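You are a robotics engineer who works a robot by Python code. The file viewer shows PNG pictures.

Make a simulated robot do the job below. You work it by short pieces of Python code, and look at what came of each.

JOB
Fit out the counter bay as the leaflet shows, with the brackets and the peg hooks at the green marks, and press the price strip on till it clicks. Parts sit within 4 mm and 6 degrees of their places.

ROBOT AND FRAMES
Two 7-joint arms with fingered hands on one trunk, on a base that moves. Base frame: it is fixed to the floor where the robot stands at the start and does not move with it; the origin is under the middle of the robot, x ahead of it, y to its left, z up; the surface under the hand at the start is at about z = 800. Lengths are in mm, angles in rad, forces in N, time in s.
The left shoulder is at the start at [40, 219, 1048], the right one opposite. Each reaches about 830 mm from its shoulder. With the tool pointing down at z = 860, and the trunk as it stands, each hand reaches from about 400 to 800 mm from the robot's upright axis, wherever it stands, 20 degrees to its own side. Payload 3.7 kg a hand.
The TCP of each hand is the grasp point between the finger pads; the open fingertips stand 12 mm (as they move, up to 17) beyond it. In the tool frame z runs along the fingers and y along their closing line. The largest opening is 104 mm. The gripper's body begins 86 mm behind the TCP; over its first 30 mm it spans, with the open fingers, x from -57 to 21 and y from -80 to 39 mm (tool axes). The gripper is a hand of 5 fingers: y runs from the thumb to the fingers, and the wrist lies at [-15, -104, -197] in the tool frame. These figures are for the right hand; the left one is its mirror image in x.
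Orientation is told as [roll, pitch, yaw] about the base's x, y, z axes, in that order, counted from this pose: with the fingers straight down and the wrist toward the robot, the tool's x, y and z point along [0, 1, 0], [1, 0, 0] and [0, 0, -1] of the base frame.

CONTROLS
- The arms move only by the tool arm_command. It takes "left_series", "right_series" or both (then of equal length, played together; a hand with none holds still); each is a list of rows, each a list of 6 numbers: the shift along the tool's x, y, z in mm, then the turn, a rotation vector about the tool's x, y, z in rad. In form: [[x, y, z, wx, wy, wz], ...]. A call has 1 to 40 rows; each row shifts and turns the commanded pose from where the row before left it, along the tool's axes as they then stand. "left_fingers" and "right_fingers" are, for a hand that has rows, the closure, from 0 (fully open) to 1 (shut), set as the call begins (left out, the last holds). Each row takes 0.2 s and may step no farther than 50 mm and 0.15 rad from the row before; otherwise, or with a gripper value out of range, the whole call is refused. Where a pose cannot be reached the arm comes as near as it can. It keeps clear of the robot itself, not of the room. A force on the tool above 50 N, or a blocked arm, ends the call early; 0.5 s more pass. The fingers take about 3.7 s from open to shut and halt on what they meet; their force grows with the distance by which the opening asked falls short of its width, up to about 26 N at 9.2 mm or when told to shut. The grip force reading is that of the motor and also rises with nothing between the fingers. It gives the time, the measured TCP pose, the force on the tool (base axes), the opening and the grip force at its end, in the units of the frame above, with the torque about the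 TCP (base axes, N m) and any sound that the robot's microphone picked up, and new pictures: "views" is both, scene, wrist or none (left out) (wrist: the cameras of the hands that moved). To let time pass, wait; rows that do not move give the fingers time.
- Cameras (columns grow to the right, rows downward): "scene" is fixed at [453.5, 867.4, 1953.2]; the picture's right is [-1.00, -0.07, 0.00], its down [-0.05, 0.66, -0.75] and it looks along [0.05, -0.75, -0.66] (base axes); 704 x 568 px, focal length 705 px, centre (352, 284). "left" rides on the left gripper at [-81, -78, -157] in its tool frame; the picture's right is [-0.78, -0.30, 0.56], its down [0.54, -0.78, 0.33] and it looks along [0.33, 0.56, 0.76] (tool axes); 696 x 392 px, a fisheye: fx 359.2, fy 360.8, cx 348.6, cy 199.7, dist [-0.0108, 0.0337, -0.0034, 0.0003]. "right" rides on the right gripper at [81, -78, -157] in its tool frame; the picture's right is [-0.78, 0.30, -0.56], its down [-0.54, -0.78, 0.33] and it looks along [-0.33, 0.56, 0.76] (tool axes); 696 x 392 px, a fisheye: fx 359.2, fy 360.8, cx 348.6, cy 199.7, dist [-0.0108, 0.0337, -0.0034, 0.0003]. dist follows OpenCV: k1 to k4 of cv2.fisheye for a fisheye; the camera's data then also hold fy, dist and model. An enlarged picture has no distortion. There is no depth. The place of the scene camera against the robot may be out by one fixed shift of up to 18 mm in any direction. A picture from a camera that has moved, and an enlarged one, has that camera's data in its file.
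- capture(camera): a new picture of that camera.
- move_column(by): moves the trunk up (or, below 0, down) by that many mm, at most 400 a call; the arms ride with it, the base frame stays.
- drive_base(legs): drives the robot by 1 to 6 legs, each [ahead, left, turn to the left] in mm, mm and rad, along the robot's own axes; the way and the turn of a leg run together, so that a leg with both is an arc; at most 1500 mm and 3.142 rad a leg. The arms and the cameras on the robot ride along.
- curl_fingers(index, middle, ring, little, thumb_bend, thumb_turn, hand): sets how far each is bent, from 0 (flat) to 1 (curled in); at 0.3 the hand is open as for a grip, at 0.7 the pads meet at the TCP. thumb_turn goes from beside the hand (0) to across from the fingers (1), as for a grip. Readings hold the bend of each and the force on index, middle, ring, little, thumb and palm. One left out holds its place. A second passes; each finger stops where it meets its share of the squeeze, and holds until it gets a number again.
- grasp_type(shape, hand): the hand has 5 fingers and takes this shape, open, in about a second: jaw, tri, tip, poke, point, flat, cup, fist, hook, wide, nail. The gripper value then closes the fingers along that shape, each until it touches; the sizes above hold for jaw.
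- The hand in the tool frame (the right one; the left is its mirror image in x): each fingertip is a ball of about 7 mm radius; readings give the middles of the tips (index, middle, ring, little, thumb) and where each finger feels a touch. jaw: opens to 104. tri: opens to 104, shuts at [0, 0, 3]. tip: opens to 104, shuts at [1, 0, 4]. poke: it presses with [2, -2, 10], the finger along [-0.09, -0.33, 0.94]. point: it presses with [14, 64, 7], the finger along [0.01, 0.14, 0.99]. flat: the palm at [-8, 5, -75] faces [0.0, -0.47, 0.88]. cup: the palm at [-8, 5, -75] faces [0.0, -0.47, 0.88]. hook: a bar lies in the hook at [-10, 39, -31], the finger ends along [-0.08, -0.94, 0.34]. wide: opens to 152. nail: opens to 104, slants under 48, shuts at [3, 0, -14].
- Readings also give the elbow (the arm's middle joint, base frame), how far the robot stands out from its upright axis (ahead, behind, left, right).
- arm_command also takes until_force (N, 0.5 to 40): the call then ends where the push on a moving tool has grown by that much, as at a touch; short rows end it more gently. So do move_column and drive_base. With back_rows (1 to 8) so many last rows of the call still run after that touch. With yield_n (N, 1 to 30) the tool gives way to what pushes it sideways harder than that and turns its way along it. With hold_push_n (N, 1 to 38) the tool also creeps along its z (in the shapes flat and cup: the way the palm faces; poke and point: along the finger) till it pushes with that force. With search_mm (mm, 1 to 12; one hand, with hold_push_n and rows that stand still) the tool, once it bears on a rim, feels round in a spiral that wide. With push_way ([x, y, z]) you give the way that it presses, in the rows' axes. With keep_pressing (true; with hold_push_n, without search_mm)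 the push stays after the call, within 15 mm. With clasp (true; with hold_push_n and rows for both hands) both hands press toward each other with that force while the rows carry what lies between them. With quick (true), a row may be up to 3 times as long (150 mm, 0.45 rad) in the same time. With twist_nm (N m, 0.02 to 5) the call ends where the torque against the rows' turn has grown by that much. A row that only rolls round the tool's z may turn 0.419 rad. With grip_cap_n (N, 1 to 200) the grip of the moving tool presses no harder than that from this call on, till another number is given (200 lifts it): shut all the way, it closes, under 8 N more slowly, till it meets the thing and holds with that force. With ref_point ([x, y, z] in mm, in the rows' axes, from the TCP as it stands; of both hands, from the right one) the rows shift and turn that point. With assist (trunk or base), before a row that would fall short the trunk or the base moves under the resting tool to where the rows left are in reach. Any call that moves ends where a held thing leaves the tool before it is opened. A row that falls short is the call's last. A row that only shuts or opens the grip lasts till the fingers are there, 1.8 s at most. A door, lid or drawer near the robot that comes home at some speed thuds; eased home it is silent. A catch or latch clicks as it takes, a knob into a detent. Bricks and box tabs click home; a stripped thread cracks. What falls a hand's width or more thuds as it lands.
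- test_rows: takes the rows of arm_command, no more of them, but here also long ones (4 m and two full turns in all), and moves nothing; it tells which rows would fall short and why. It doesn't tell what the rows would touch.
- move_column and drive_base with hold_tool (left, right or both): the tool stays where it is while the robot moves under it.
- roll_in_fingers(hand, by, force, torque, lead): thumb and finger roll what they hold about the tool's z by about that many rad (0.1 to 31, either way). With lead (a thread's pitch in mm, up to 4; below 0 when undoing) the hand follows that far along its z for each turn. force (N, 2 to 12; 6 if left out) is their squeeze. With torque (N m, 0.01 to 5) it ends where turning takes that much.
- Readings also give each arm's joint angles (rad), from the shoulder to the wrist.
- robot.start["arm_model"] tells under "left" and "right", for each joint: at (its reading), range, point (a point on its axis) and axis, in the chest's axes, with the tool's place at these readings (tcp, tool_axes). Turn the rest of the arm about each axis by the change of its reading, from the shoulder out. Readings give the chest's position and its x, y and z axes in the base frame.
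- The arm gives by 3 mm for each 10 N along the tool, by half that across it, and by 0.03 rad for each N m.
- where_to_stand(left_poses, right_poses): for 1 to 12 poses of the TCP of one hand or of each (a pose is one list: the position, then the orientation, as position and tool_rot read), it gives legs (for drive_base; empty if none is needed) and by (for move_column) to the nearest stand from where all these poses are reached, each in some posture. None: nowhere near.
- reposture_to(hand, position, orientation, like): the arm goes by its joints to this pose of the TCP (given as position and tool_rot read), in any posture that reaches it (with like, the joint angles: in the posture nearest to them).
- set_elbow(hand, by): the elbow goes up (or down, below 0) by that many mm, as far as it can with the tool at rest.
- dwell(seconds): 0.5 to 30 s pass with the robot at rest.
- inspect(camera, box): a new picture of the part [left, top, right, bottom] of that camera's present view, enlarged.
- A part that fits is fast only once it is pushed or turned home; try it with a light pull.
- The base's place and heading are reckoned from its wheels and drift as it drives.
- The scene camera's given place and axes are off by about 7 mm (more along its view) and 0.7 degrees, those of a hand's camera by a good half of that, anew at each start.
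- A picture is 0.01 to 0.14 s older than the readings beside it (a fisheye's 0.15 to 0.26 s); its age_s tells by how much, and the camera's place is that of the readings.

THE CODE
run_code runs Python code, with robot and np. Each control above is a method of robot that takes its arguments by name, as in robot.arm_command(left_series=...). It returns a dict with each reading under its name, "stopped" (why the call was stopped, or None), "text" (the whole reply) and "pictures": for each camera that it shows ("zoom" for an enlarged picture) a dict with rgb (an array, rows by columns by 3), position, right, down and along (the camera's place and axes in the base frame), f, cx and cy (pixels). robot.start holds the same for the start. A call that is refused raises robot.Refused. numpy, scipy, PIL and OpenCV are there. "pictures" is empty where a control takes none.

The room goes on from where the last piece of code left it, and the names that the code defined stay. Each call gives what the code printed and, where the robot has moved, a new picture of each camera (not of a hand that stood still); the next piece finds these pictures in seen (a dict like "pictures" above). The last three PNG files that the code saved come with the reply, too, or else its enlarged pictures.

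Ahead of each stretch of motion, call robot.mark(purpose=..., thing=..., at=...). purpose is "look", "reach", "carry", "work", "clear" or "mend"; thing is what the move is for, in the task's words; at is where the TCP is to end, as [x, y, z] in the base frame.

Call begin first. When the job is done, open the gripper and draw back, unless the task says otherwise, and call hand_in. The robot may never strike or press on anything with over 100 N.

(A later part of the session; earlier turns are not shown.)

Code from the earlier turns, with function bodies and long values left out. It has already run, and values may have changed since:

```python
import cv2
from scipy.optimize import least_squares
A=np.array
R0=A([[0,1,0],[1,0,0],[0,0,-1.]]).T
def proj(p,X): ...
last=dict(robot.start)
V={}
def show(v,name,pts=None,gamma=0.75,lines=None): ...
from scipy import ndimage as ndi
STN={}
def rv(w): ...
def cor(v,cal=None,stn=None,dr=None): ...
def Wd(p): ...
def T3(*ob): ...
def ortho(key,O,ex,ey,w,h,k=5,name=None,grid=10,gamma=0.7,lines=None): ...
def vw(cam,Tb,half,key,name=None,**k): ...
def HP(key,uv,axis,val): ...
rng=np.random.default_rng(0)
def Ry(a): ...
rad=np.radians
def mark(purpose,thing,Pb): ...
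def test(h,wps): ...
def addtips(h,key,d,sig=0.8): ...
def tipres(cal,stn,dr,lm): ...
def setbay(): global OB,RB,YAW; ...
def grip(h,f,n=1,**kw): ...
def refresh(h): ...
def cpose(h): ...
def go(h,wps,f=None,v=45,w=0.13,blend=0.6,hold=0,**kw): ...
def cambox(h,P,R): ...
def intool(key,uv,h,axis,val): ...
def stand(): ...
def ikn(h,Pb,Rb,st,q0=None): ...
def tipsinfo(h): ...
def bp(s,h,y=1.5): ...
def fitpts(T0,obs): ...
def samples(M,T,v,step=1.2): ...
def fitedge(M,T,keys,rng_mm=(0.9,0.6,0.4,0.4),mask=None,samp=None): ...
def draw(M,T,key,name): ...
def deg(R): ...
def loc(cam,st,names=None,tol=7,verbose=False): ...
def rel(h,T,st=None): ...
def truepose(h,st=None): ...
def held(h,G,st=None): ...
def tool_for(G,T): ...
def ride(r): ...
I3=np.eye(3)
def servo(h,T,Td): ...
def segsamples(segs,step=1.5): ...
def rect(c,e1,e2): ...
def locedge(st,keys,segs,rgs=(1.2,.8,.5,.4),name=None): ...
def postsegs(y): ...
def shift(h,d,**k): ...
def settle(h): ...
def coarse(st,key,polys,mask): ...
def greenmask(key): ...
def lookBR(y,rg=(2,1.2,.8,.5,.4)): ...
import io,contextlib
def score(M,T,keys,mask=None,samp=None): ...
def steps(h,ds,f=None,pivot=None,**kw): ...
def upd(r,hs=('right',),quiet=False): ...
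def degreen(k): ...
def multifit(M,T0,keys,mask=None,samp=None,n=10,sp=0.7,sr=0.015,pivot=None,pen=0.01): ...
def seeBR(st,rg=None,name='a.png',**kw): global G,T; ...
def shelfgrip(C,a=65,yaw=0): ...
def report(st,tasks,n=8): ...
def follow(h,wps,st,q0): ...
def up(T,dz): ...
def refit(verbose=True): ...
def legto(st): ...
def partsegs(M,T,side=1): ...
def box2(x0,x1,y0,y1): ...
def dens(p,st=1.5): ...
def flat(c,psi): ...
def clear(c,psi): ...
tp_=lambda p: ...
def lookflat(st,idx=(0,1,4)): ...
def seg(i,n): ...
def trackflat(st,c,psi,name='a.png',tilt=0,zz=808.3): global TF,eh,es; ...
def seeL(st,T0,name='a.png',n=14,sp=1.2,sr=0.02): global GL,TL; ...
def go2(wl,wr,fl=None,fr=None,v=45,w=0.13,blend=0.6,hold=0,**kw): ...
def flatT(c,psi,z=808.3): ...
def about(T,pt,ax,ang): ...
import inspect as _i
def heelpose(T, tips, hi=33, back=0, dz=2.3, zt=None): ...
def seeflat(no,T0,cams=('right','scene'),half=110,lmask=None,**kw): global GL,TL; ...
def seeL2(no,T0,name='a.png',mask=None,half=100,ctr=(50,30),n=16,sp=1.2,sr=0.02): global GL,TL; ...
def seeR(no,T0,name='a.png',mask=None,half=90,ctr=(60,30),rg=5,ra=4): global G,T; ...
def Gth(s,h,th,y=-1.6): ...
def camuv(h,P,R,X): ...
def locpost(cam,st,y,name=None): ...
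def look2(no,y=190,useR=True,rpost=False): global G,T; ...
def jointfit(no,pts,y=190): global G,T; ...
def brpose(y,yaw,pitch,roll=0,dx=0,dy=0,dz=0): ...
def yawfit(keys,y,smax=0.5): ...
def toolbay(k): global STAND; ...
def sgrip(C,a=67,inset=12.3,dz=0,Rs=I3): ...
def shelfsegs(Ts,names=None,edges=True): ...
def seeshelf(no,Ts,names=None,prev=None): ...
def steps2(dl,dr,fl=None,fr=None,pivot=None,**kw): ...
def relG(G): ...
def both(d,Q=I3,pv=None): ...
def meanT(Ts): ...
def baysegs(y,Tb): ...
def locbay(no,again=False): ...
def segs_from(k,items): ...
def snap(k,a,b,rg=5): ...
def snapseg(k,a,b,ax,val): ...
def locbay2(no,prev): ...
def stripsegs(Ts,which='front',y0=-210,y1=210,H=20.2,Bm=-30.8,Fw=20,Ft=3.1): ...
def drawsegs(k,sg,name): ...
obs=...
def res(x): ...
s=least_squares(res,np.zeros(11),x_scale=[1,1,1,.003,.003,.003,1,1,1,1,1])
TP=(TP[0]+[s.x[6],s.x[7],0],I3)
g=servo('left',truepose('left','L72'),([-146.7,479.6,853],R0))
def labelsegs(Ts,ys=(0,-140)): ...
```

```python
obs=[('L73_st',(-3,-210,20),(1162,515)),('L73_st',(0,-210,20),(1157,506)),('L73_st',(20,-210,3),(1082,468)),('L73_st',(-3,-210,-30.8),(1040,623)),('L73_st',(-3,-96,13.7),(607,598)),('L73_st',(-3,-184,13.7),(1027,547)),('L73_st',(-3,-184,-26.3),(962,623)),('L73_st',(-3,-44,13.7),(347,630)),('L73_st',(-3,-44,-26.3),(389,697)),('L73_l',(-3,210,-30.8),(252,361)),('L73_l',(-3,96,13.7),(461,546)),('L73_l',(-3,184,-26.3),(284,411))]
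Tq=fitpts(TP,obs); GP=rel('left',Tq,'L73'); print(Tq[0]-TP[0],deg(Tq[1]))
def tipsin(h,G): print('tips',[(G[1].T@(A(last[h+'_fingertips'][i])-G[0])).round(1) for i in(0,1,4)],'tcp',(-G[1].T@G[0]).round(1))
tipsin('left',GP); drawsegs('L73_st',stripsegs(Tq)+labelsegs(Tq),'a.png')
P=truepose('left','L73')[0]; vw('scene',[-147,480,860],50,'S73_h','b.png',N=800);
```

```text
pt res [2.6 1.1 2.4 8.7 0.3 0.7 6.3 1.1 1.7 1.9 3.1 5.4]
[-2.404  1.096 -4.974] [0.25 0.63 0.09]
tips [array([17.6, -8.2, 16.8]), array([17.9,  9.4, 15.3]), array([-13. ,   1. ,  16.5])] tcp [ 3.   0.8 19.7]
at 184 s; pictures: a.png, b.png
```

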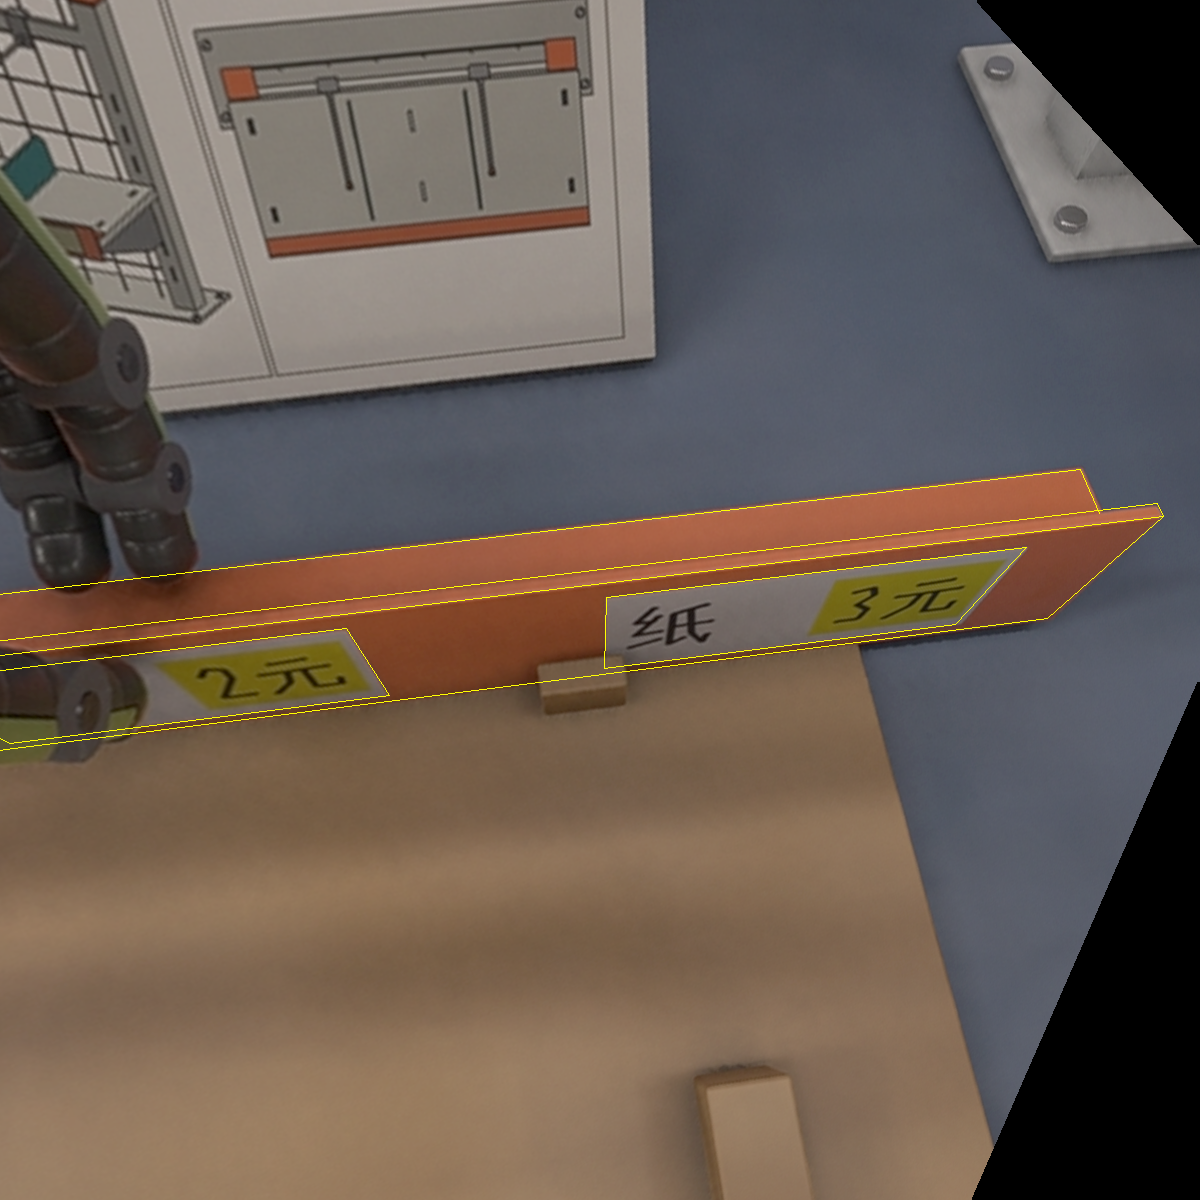

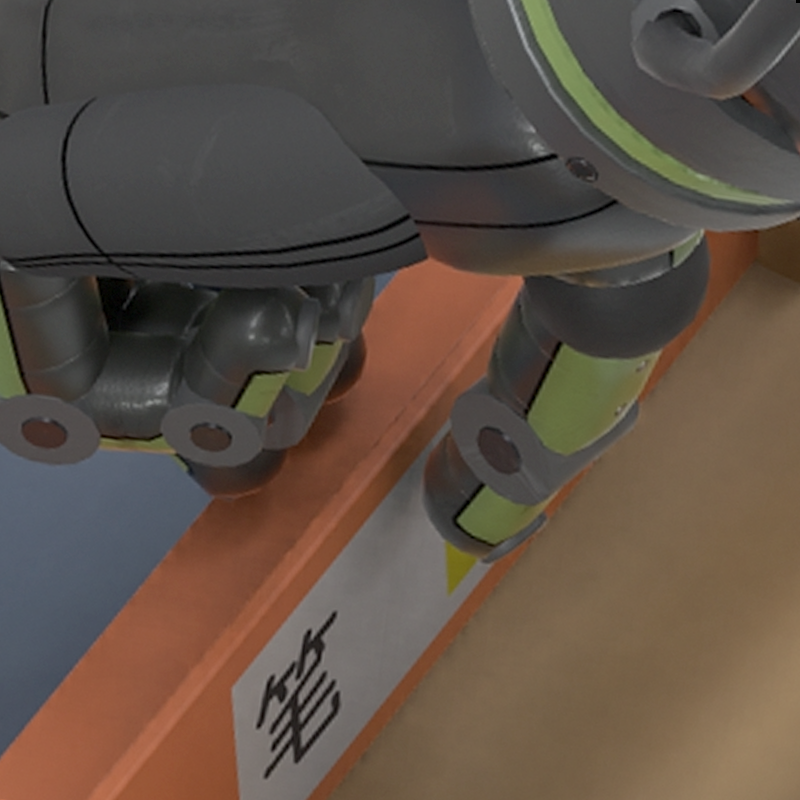

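```python
steps('left',[[-1.8,-0.6,-2],[-1,0,-1.8]],until_force=2)
grip('left',1.0,grip_cap_n=16); settle('left')
def fitsegs(keys,fsegs,T0,rgs=(2,1.2,.8,.5),search=3,name=None,pen=0.0):
    """pose of a wire model (fsegs(T) -> list, or dict key-> fsegs) in the given views"""
    I=(np.zeros(3),I3); SS={k:segsamples((fsegs[k] if isinstance(fsegs,dict) else fsegs)(I)) for k in keys}
    def samp(M,T,v): return SS[v['key']]
    for k in keys: V[k]['key']=k
    best=None
    for i in range(14 if search else 1):
        Ti=(T0[0]+rng.normal(0,search/2,3)*(i>0),rv(rng.normal(0,0.004*search,3)*(i>0))@T0[1])
        try:
            with contextlib.redirect_stdout(io.StringIO()): Ti=fitedge(None,Ti,keys,rgs,None,samp)
        except Exception as e: continue
        s=score(None,Ti,keys,None,samp)-pen*np.linalg.norm(Ti[0]-T0[0])
        if best is None or s>best[0]: best=(s,Ti)
    print('score %.3f'%best[0]); return best[1]
def seestrip(no,search=3):
    global GP
    st='L%d'%no; T0=held('left',GP,st); vw('left',T0[0]+T0[1]@[5,-90,0],130,st+'_st',None,N=1200); vw('left',T0[0]+T0[1]@[5,150,0],60,st+'_l',None,N=700)
    fs={st+'_st':lambda T:stripsegs(T,y1=-20)+labelsegs(T,(-140,))+labelsegs(T,(0,)),st+'_l':lambda T:stripsegs(T,y0=95,y1=150)+labelsegs(T,(140,))}
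    Tq=fitsegs(list(fs),fs,T0,search=search); GP=rel('left',Tq,st); print('strip',Tq[0],deg(Tq[1])); tipsin('left',GP)
    drawsegs(st+'_st',stripsegs(Tq)+labelsegs(Tq),'a.png'); drawsegs(st+'_l',stripsegs(Tq)+labelsegs(Tq,(140,)),'b.png'); return Tq
GP=(GP[0]+GP[1]@[2.8,0.6,3.8],GP[1]); Tq=seestrip(74)
```

```text
t 184.7 stopped: stopped in row 2 (left hand): the force on the tool changed by as much as was asked; the commanded pose now li {'left_touch': [None, [12.9, 13.5, 11.6], None, None, None]}
  left P [-140.8  480.3  851.5] F [ 1.5 -0.1  0.7] T [ 0.03 -0.02  0.03] w 17.3 g 0.1 ff [0.1, 0.8, 0.0, 0.0, 0.1, 0.0]
  rest [-141.8  482.   851.7] cmd [-141.4  480.3  851.5]
t 186.2 stopped:  {'left_touch': [[-8.4, 0.4, 2.7], [9.8, -0.3, 3.3], None, None, [-0.5, -3.1, 3.2]]}
  left P [-142.5  481.4  851.6] F [-1.1 -0.2  0.6] T [-0.01 -0.03  0.  ] w 0.9 g 15.8 ff [5.6, 5.6, 0.1, 0.0, 14.2, 0.1]
score 1.131
strip [-144.463  481.306  837.475] [ 0.19  2.13 -0.26]
tips [array([ 3.8, -7.6, 10.9]), array([ 5.1,  9.8, 11.1]), array([-7.7, -0.1, 10.6])] tcp [-0.1  0.1 14.5]
at 186 s; pictures: scene, left, a.png, b.png
```

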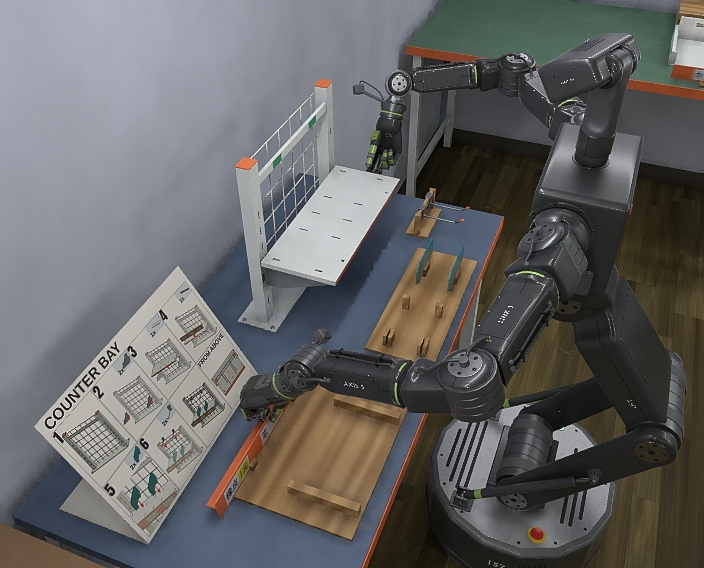

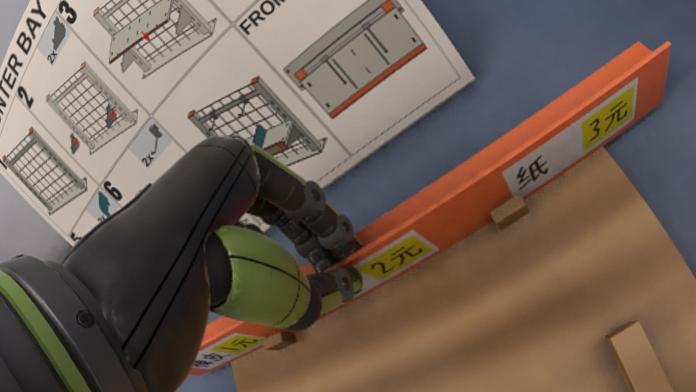

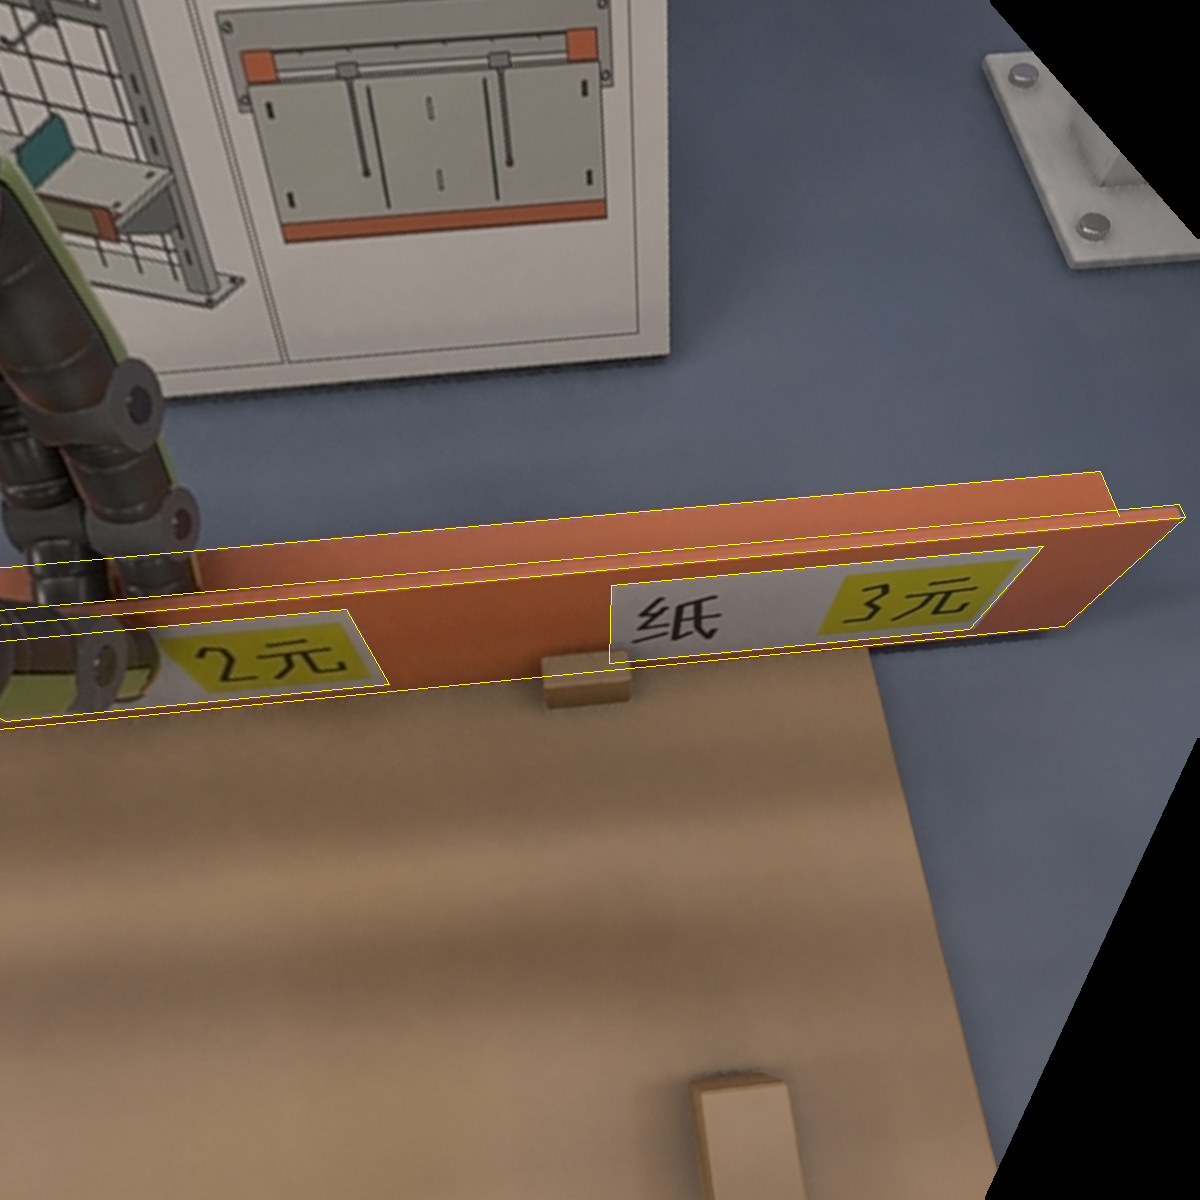

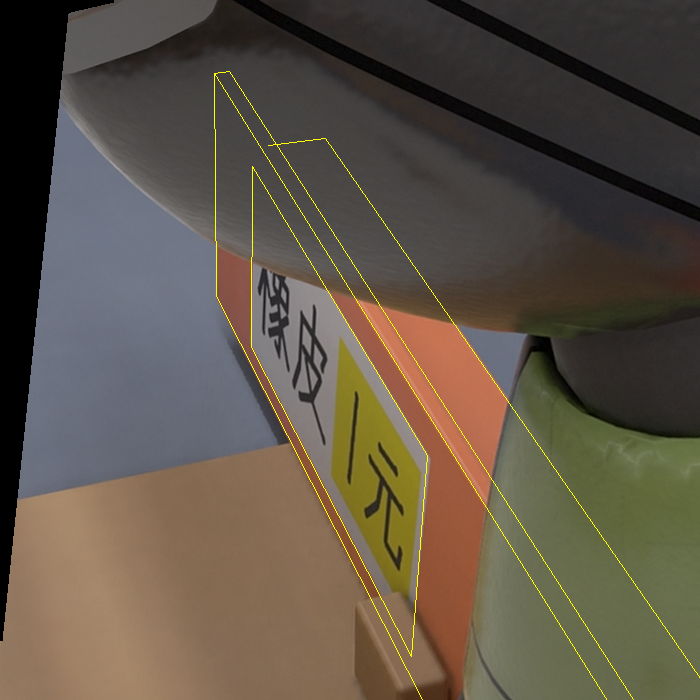

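```python
mark('carry','price strip',[-177.5,0,1006])
steps('left',[[0,0,3],[0,0,7],[0,0,10],[0,0,12],[0,0,8]])
settle('left'); Tq=seestrip(75,search=5)
```

```text
t 187.6 stopped:  {'left_touch': [[-7.7, -0.4, 2.7], [9.4, 0.0, 3.1], None, None, [-0.1, -2.4, 2.7]]}
  left P [-142.9  480.1  892.6] F [ 0.2  0.7 -0.7] T [ 0.    0.02 -0.02] w 0.6 g 15.2 ff [6.9, 6.6, 0.1, 0.0, 13.5, 0.1]
  rest [-142.2  480.4  893.2] cmd [-141.4  480.3  891.5]
score 1.211
strip [-142.369  480.699  878.719] [1.29 2.71 1.25]
tips [array([ 4.1, -7.6, 11.3]), array([ 5. ,  9.5, 10.9]), array([-8.1,  0. , 10.5])] tcp [-0.5  0.  14.5]
at 188 s; pictures: scene, left, a.png, b.png
```

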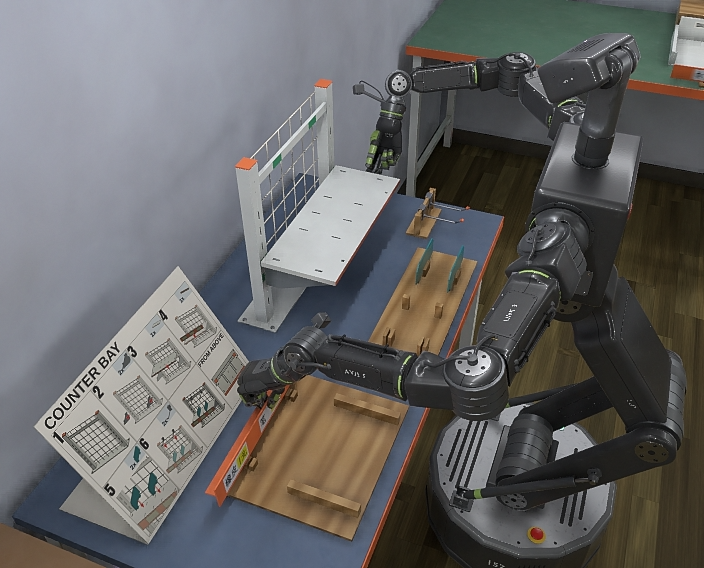

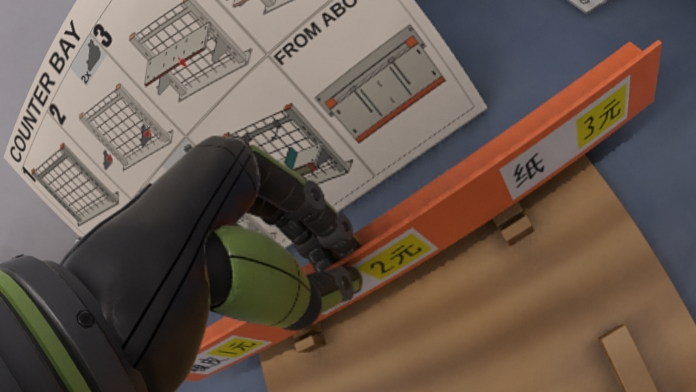

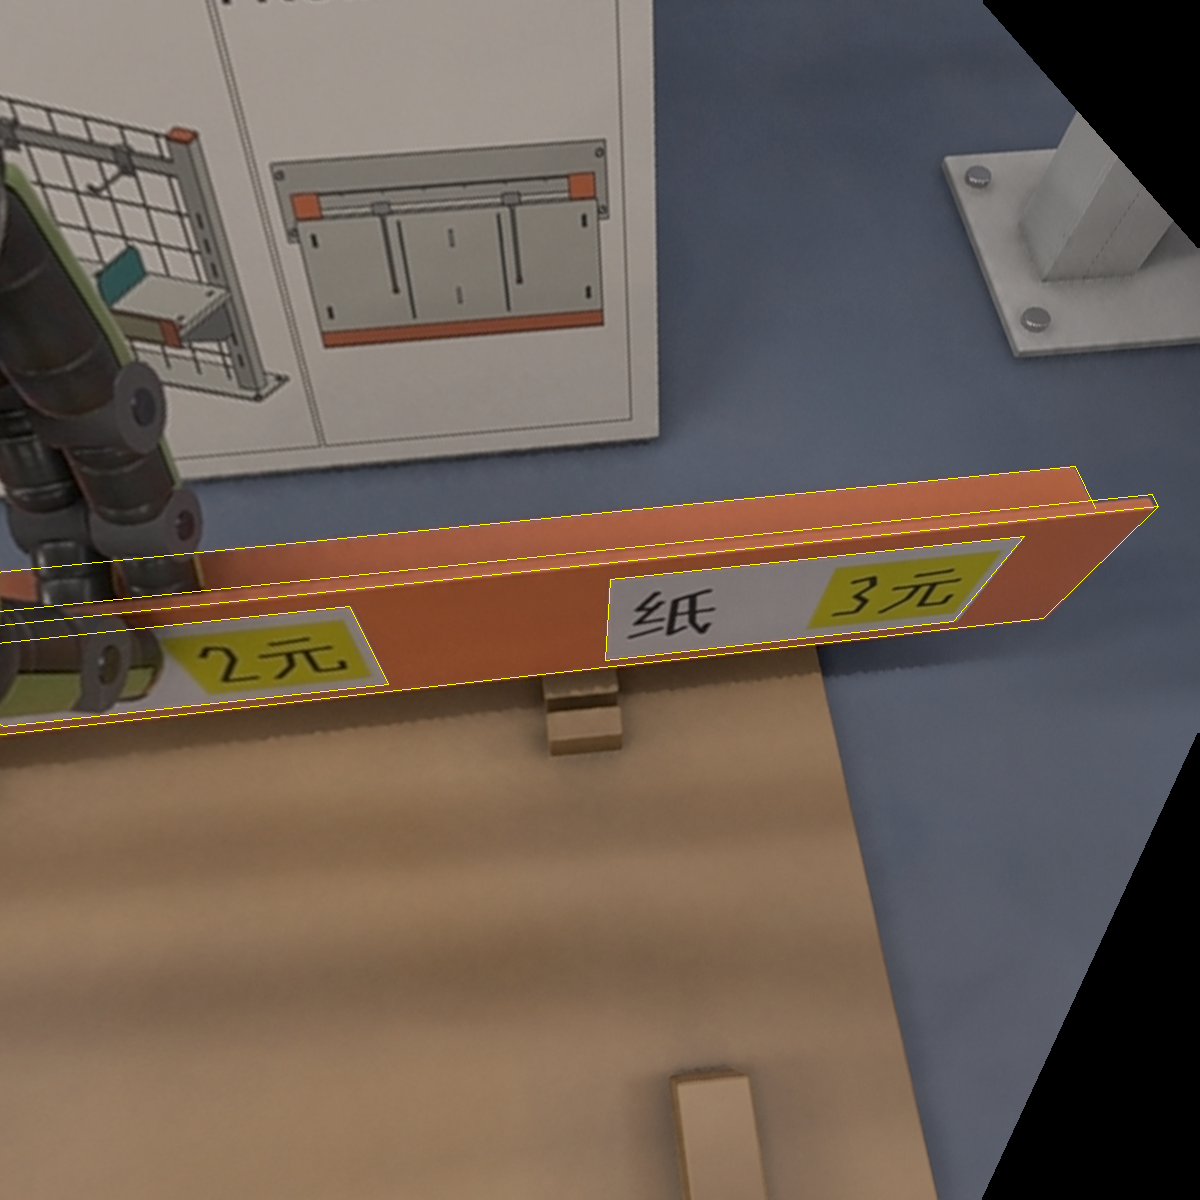

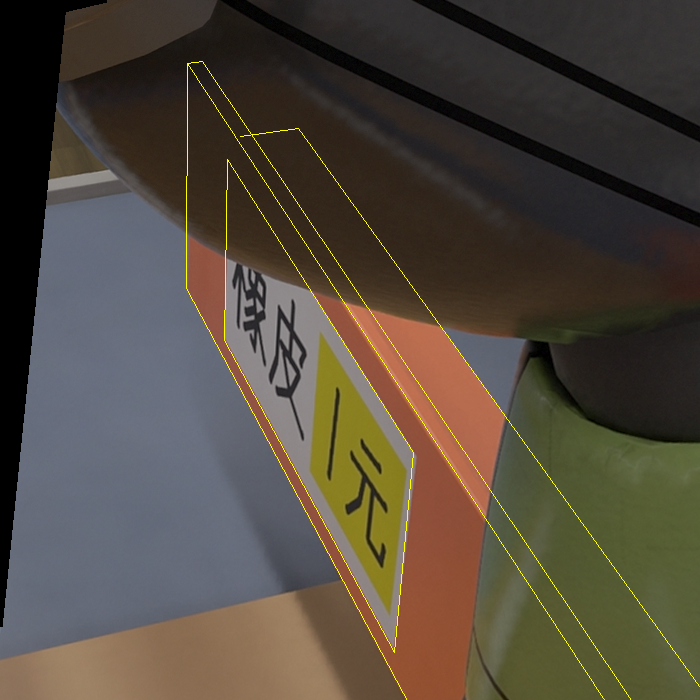

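```python
TSH=(A([-90.3,0.5,986.2]),Ry(rad(-0.7)))
wl=[servo('left',Tq,t) for t in[([-178,465,1030],TSH[1]),([-195,360,1048],TSH[1]),([-190,0.5,1032],TSH[1])]]
test('left',wl); go('left',wl,v=38)
settle('left'); Tq=seestrip(76,search=5)
settle('right'); vw('right',[-175,-130,1010],90,'R76_p','c.png',N=1100);
```

```text
every row is in reach
left fingertips at the last pose, as now bent (base frame): [[495.0, -448.0, 1041.0], [501.0, -431.0, 1040.0], [494.0, -411.0, 1108.0], [496.0, -399.0, 1113.0], [485.0, -436.0, 1040.0]]
t 192.4 stopped:  {'left_touch': [[-7.3, 1.7, 2.8], [9.1, 0.0, 3.2], None, None, [-0.1, -3.0, 3.0]]}
  left P [-191.1    0.  1045.7] F [-0.2 -0.2 -1.2] T [ 0.01 -0.01  0.01] w 1.1 g 16.3 ff [7.1, 6.8, 0.1, 0.0, 13.9, 0.0]
  rows 18 rest [-192.6   -0.6 1044.7] err [-2.8 -1.  -0.2] [ 2.  6. -1.]
score 1.232
strip [-192.032   -0.596 1030.177] [-0.2   0.25 -0.36]
tips [array([ 4. , -7.7, 11.3]), array([ 4.9,  9.5, 11.1]), array([-8.7,  0.2, 12.5])] tcp [-0.6 -0.1 14.5]
at 192 s; pictures: scene, left, a.png, b.png, c.png
```

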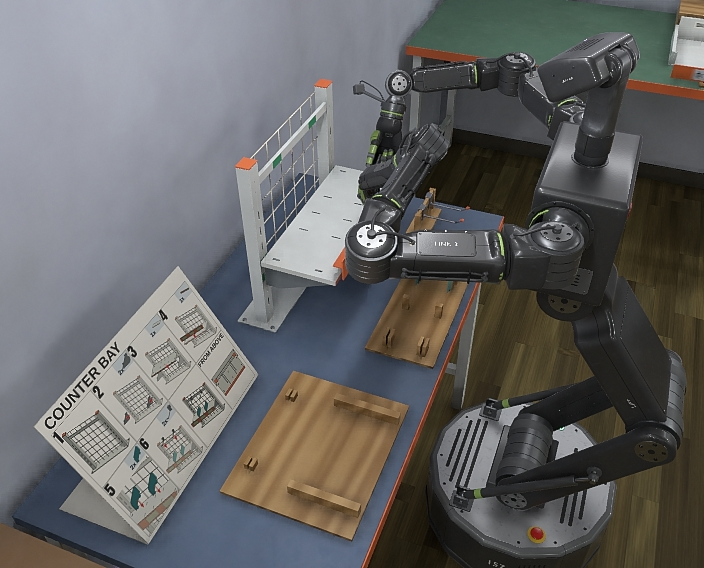

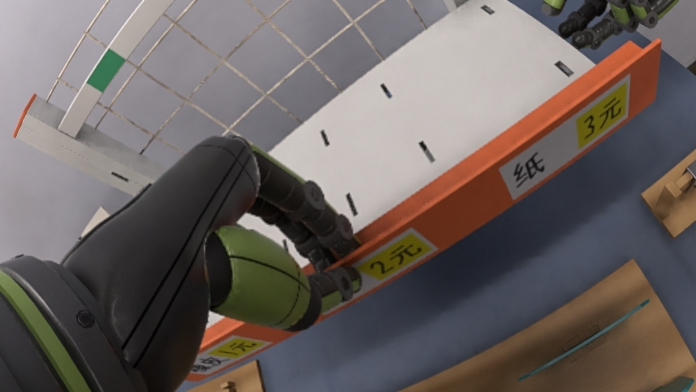

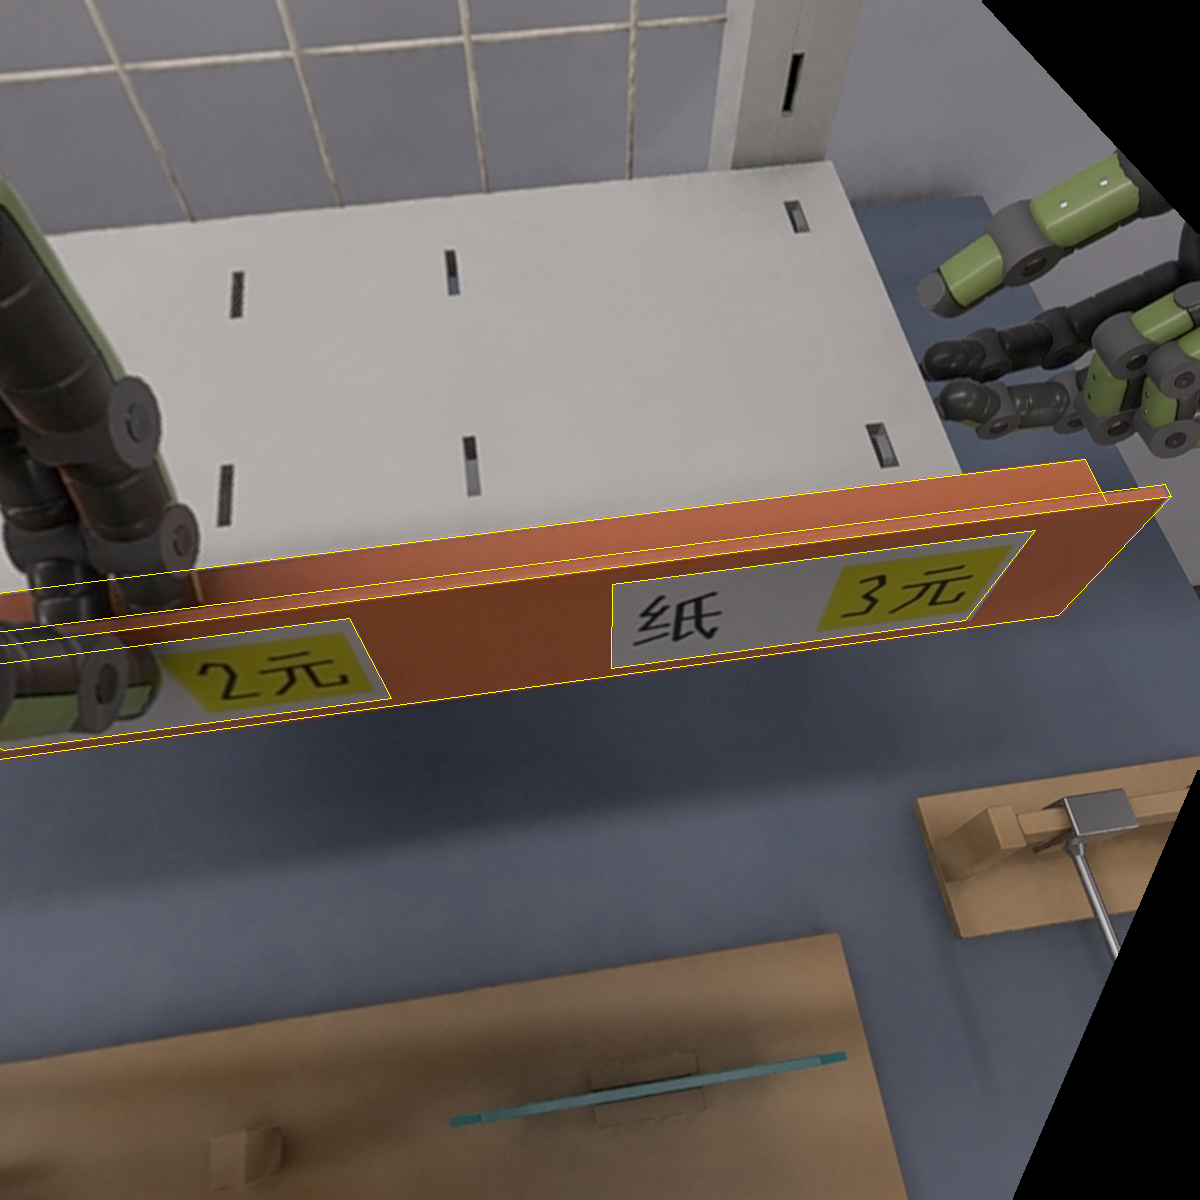

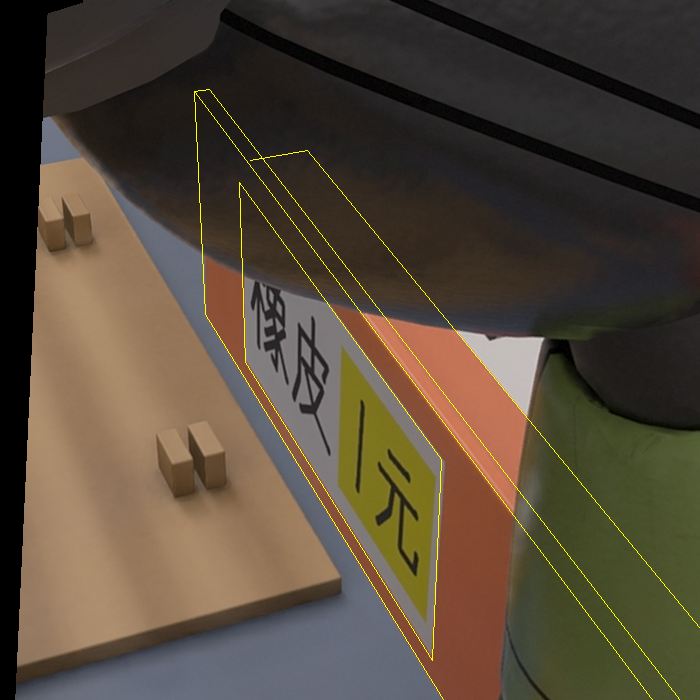

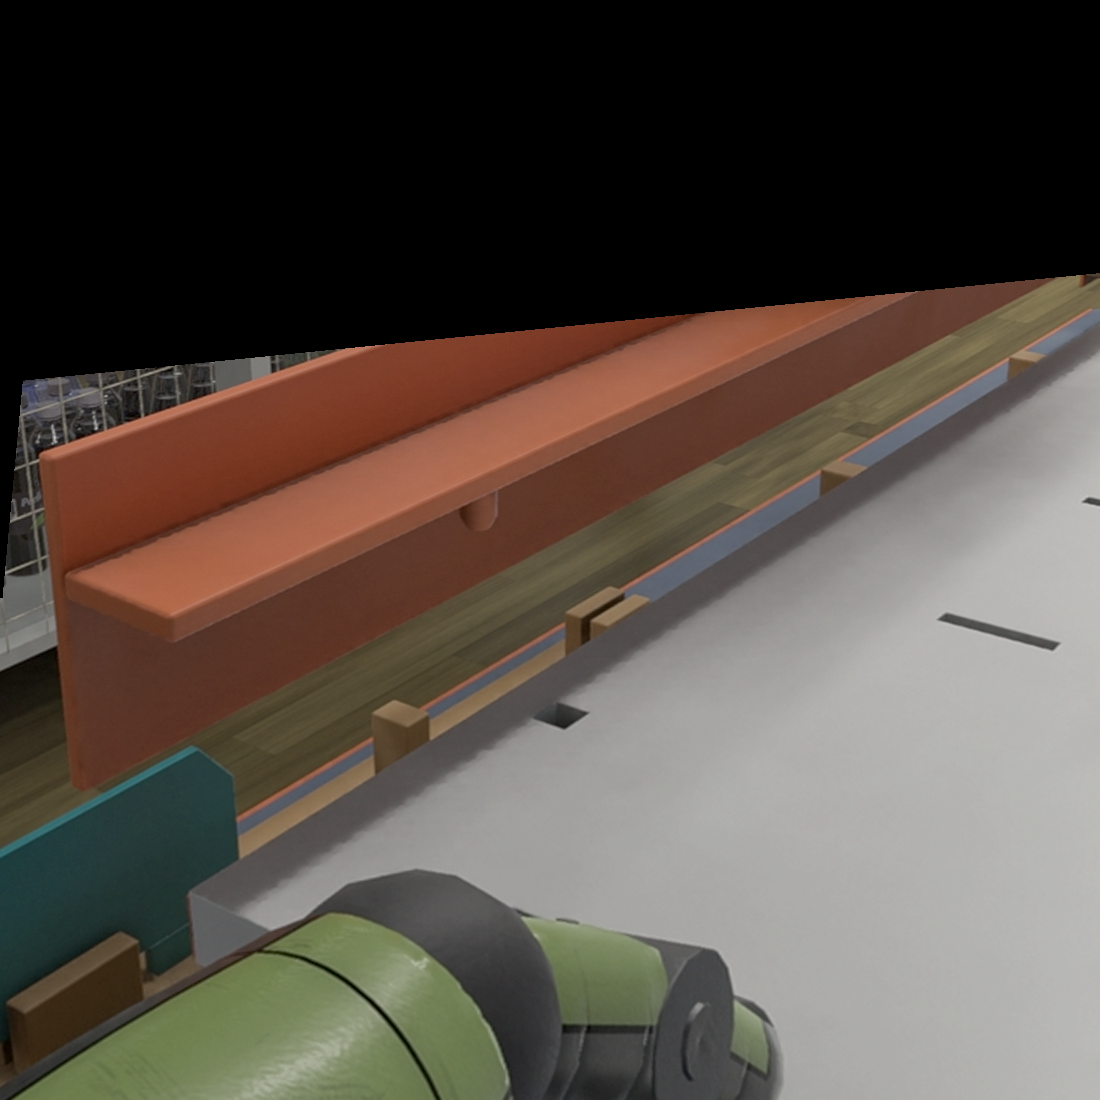

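```python
def locshelf(h,st,ctr,half,names,name=None,edges=None,N=1200):
    k=st+'_sh'; vw(h,TSH[0]+ctr,half,k,None,N=N); sgm=shelfsegs(TSH,names,False); n=len(sgm)
    sgm+=[(TSH[0]+TSH[1]@A(a,float),TSH[0]+TSH[1]@A(b,float)) for a,b in (edges or [])]
    g=V[k]['rgb'].mean(2); bg=ndi.median_filter(g[::6,::6],15); bg=cv2.resize(bg,g.shape[::-1]); m=(g<0.65*bg)&(bg>100)
    STN[st]=np.zeros(6); coarse(st,k,[A([s[0] for s in sgm[i:i+4]]) for i in range(0,n,4)],m)
    locedge3(st,[k],sgm,(2,1.2,.8,.5,.4),name=name)
exec(_i.getsource(locedge).replace('def locedge','def locedge3').replace('x[:3]/1.0*.15,x[3:]/0.0025*.15','x[:3]/2.0*.15,x[3:]/0.004*.15'))
EB=[((86.7,-210,6),(86.7,30,6)),((86.7,-210,6),(-40,-210,6))]
def lookstrip(no,search=2):
    global GP,Tq
    L,Rr='L%d'%no,'R%d'%no; settle('left'); settle('right')
    locshelf('left',L,[10,-95,6],135,['hRB','hRF','d3B','d3F','d2B','d2F'],None,EB)
    locshelf('right',Rr,[10,-110,6],120,['hRB','d3B','d3F','d2B','d2F','d1B','d1F'],None,EB[:1])
    T0=held('left',GP,L); vw('left',T0[0]+T0[1]@[5,-90,0],130,L+'_st',None,N=1200); vw('left',T0[0]+T0[1]@[5,150,0],60,L+'_l',None,N=700); vw('right',T0[0]+T0[1]@[5,-130,-10],90,Rr+'_p',None,N=1100)
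    fs={L+'_st':lambda T:stripsegs(T,y1=-20)+labelsegs(T,(-140,0)),L+'_l':lambda T:stripsegs(T,y0=95,y1=150)+labelsegs(T,(140,)),Rr+'_p':lambda T:stripsegs(T,'back',y1=-20)}
    Tq=fitsegs(list(fs),fs,T0,search=search); GP=rel('left',Tq,L); print('strip in shelf',TSH[1].T@(Tq[0]-TSH[0])-[0,0,6],deg(TSH[1].T@Tq[1]))
    drawsegs(L+'_st',stripsegs(Tq)+labelsegs(Tq)+shelfsegs(TSH),'a.png'); drawsegs(Rr+'_p',stripsegs(Tq,'back')+shelfsegs(TSH),'b.png')
V['R76_p0']=V['R76_p']; lookstrip(76)
for uv in[(478,512),(478,531),(459,510),(497,505)]:
    X=HP('R76_p0',uv,'y',(Tq[0]+Tq[1]@[12,-140,-8])[1]); print(Tq[1].T@(X-Tq[0]))
```

```text
locedge L76 [244] [ 0.62 -2.    1.91] [0.1 4.1 2.8] med 0.175
locedge R76 [239] [ 1.98  0.76 -1.27] [ 1.8 -1.   5. ] med 0.095
score 1.594
strip in shelf [-101.427   -2.88    40.776] [-0.14  1.29 -0.2 ]
[  14.72  -139.991   -7.707]
[  14.691 -139.984  -10.944]
[  10.89  -140.003   -8.337]
[  18.492 -139.983   -5.578]
at 192 s; pictures: a.png, b.png
```

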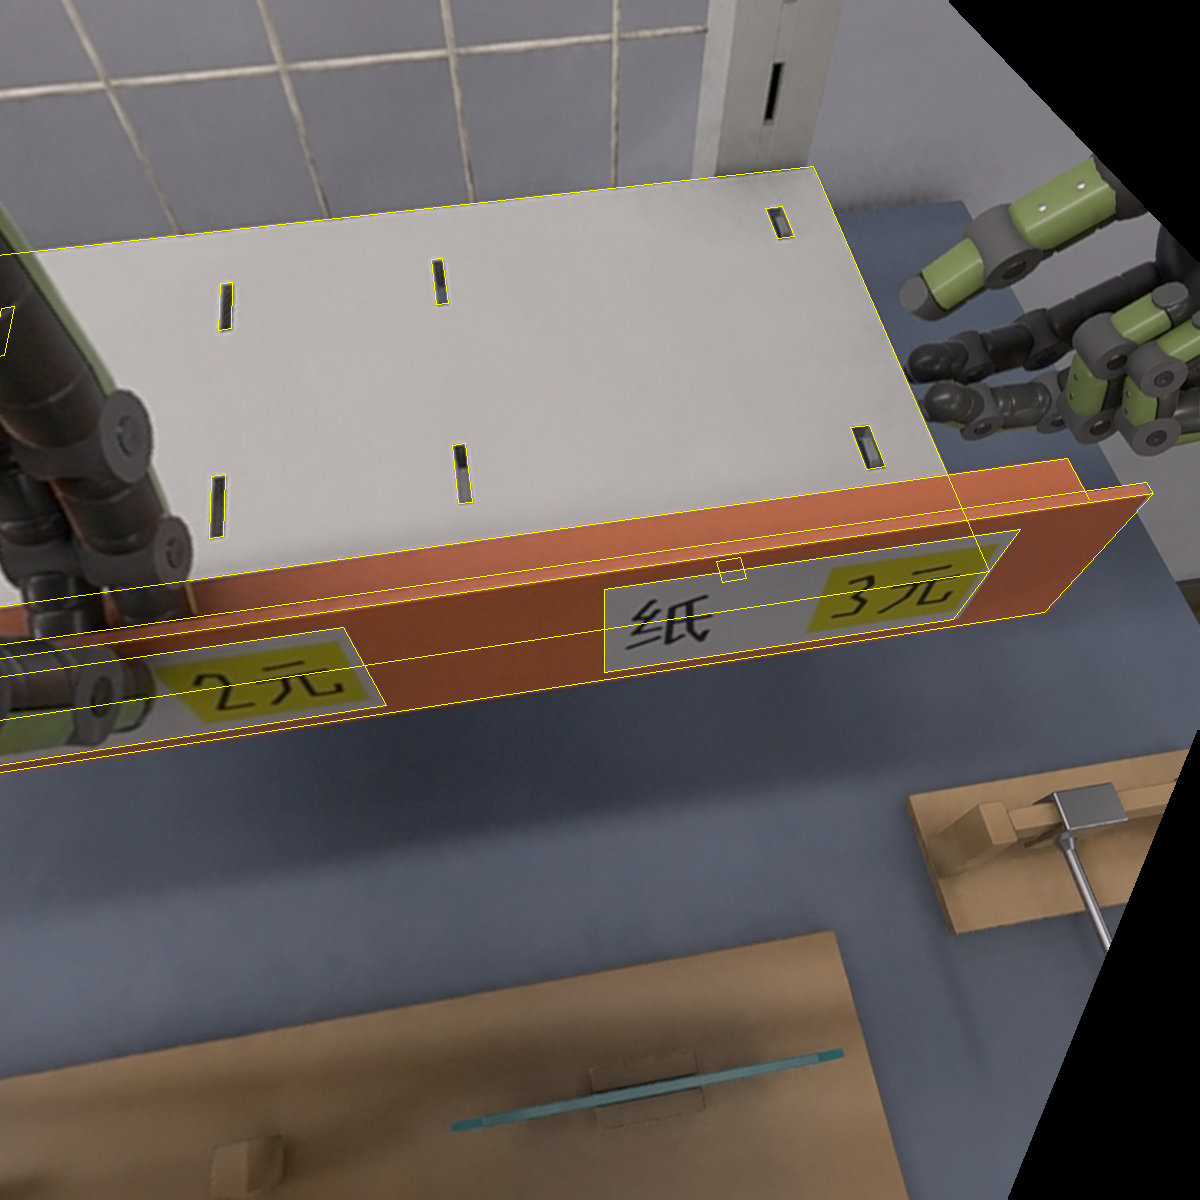

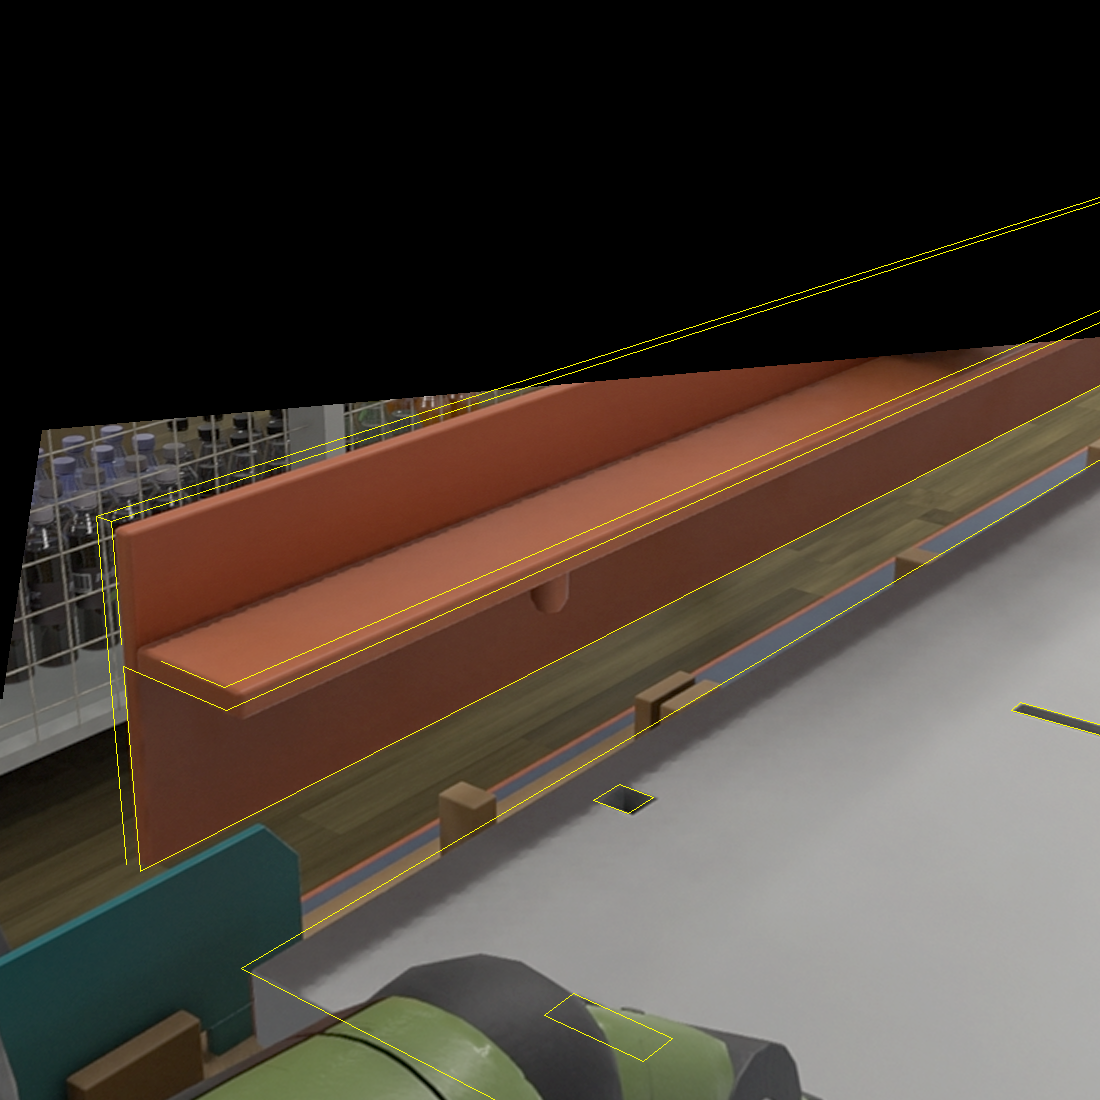

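```python
vw('scene',[-170,190,1010],55,'S76_l',None,N=900); drawsegs('S76_l',stripsegs(Tq)+shelfsegs(TSH),'c.png')
fs={'R76_p':lambda T:stripsegs(T,'back',y1=-110)}
Tr=fitsegs(['R76_p'],fs,(Tq[0]+[2.5,1,-1.2],Tq[1]),search=1); print('right only',TSH[1].T@(Tr[0]+Tr[1]@[0,-210,0]-TSH[0])-[0,0,6],deg(TSH[1].T@Tr[1]))
print('left  only',TSH[1].T@(Tq[0]+Tq[1]@[0,-210,0]-TSH[0])-[0,0,6])
for a,b in[((1146,482),(130,533)),((1067,458),(244,699))]:
    X,e=T3(('L76_st',a),('R76_p',b)); print(TSH[1].T@(X-TSH[0])-[0,0,6],e)
X=HP('R76_p',(549,596),'y',(Tr[0]+Tr[1]@[12,-140,-8])[1]); print('pin',Tr[1].T@(X-Tr[0]))
drawsegs('R76_p',stripsegs(Tr,'back'),'a.png')
```

```text
score 0.614
right only [-108.165 -206.163   36.522] [-0.21  2.69 -0.07]
left  only [-102.162 -212.878   41.286]
[-100.322 -212.594   60.411] [1.09, 1.09]
[ -80.482 -212.753   42.925] [0.99, 0.99]
pin [  15.565 -140.002   -6.281]
at 192 s; pictures: c.png, a.png
```

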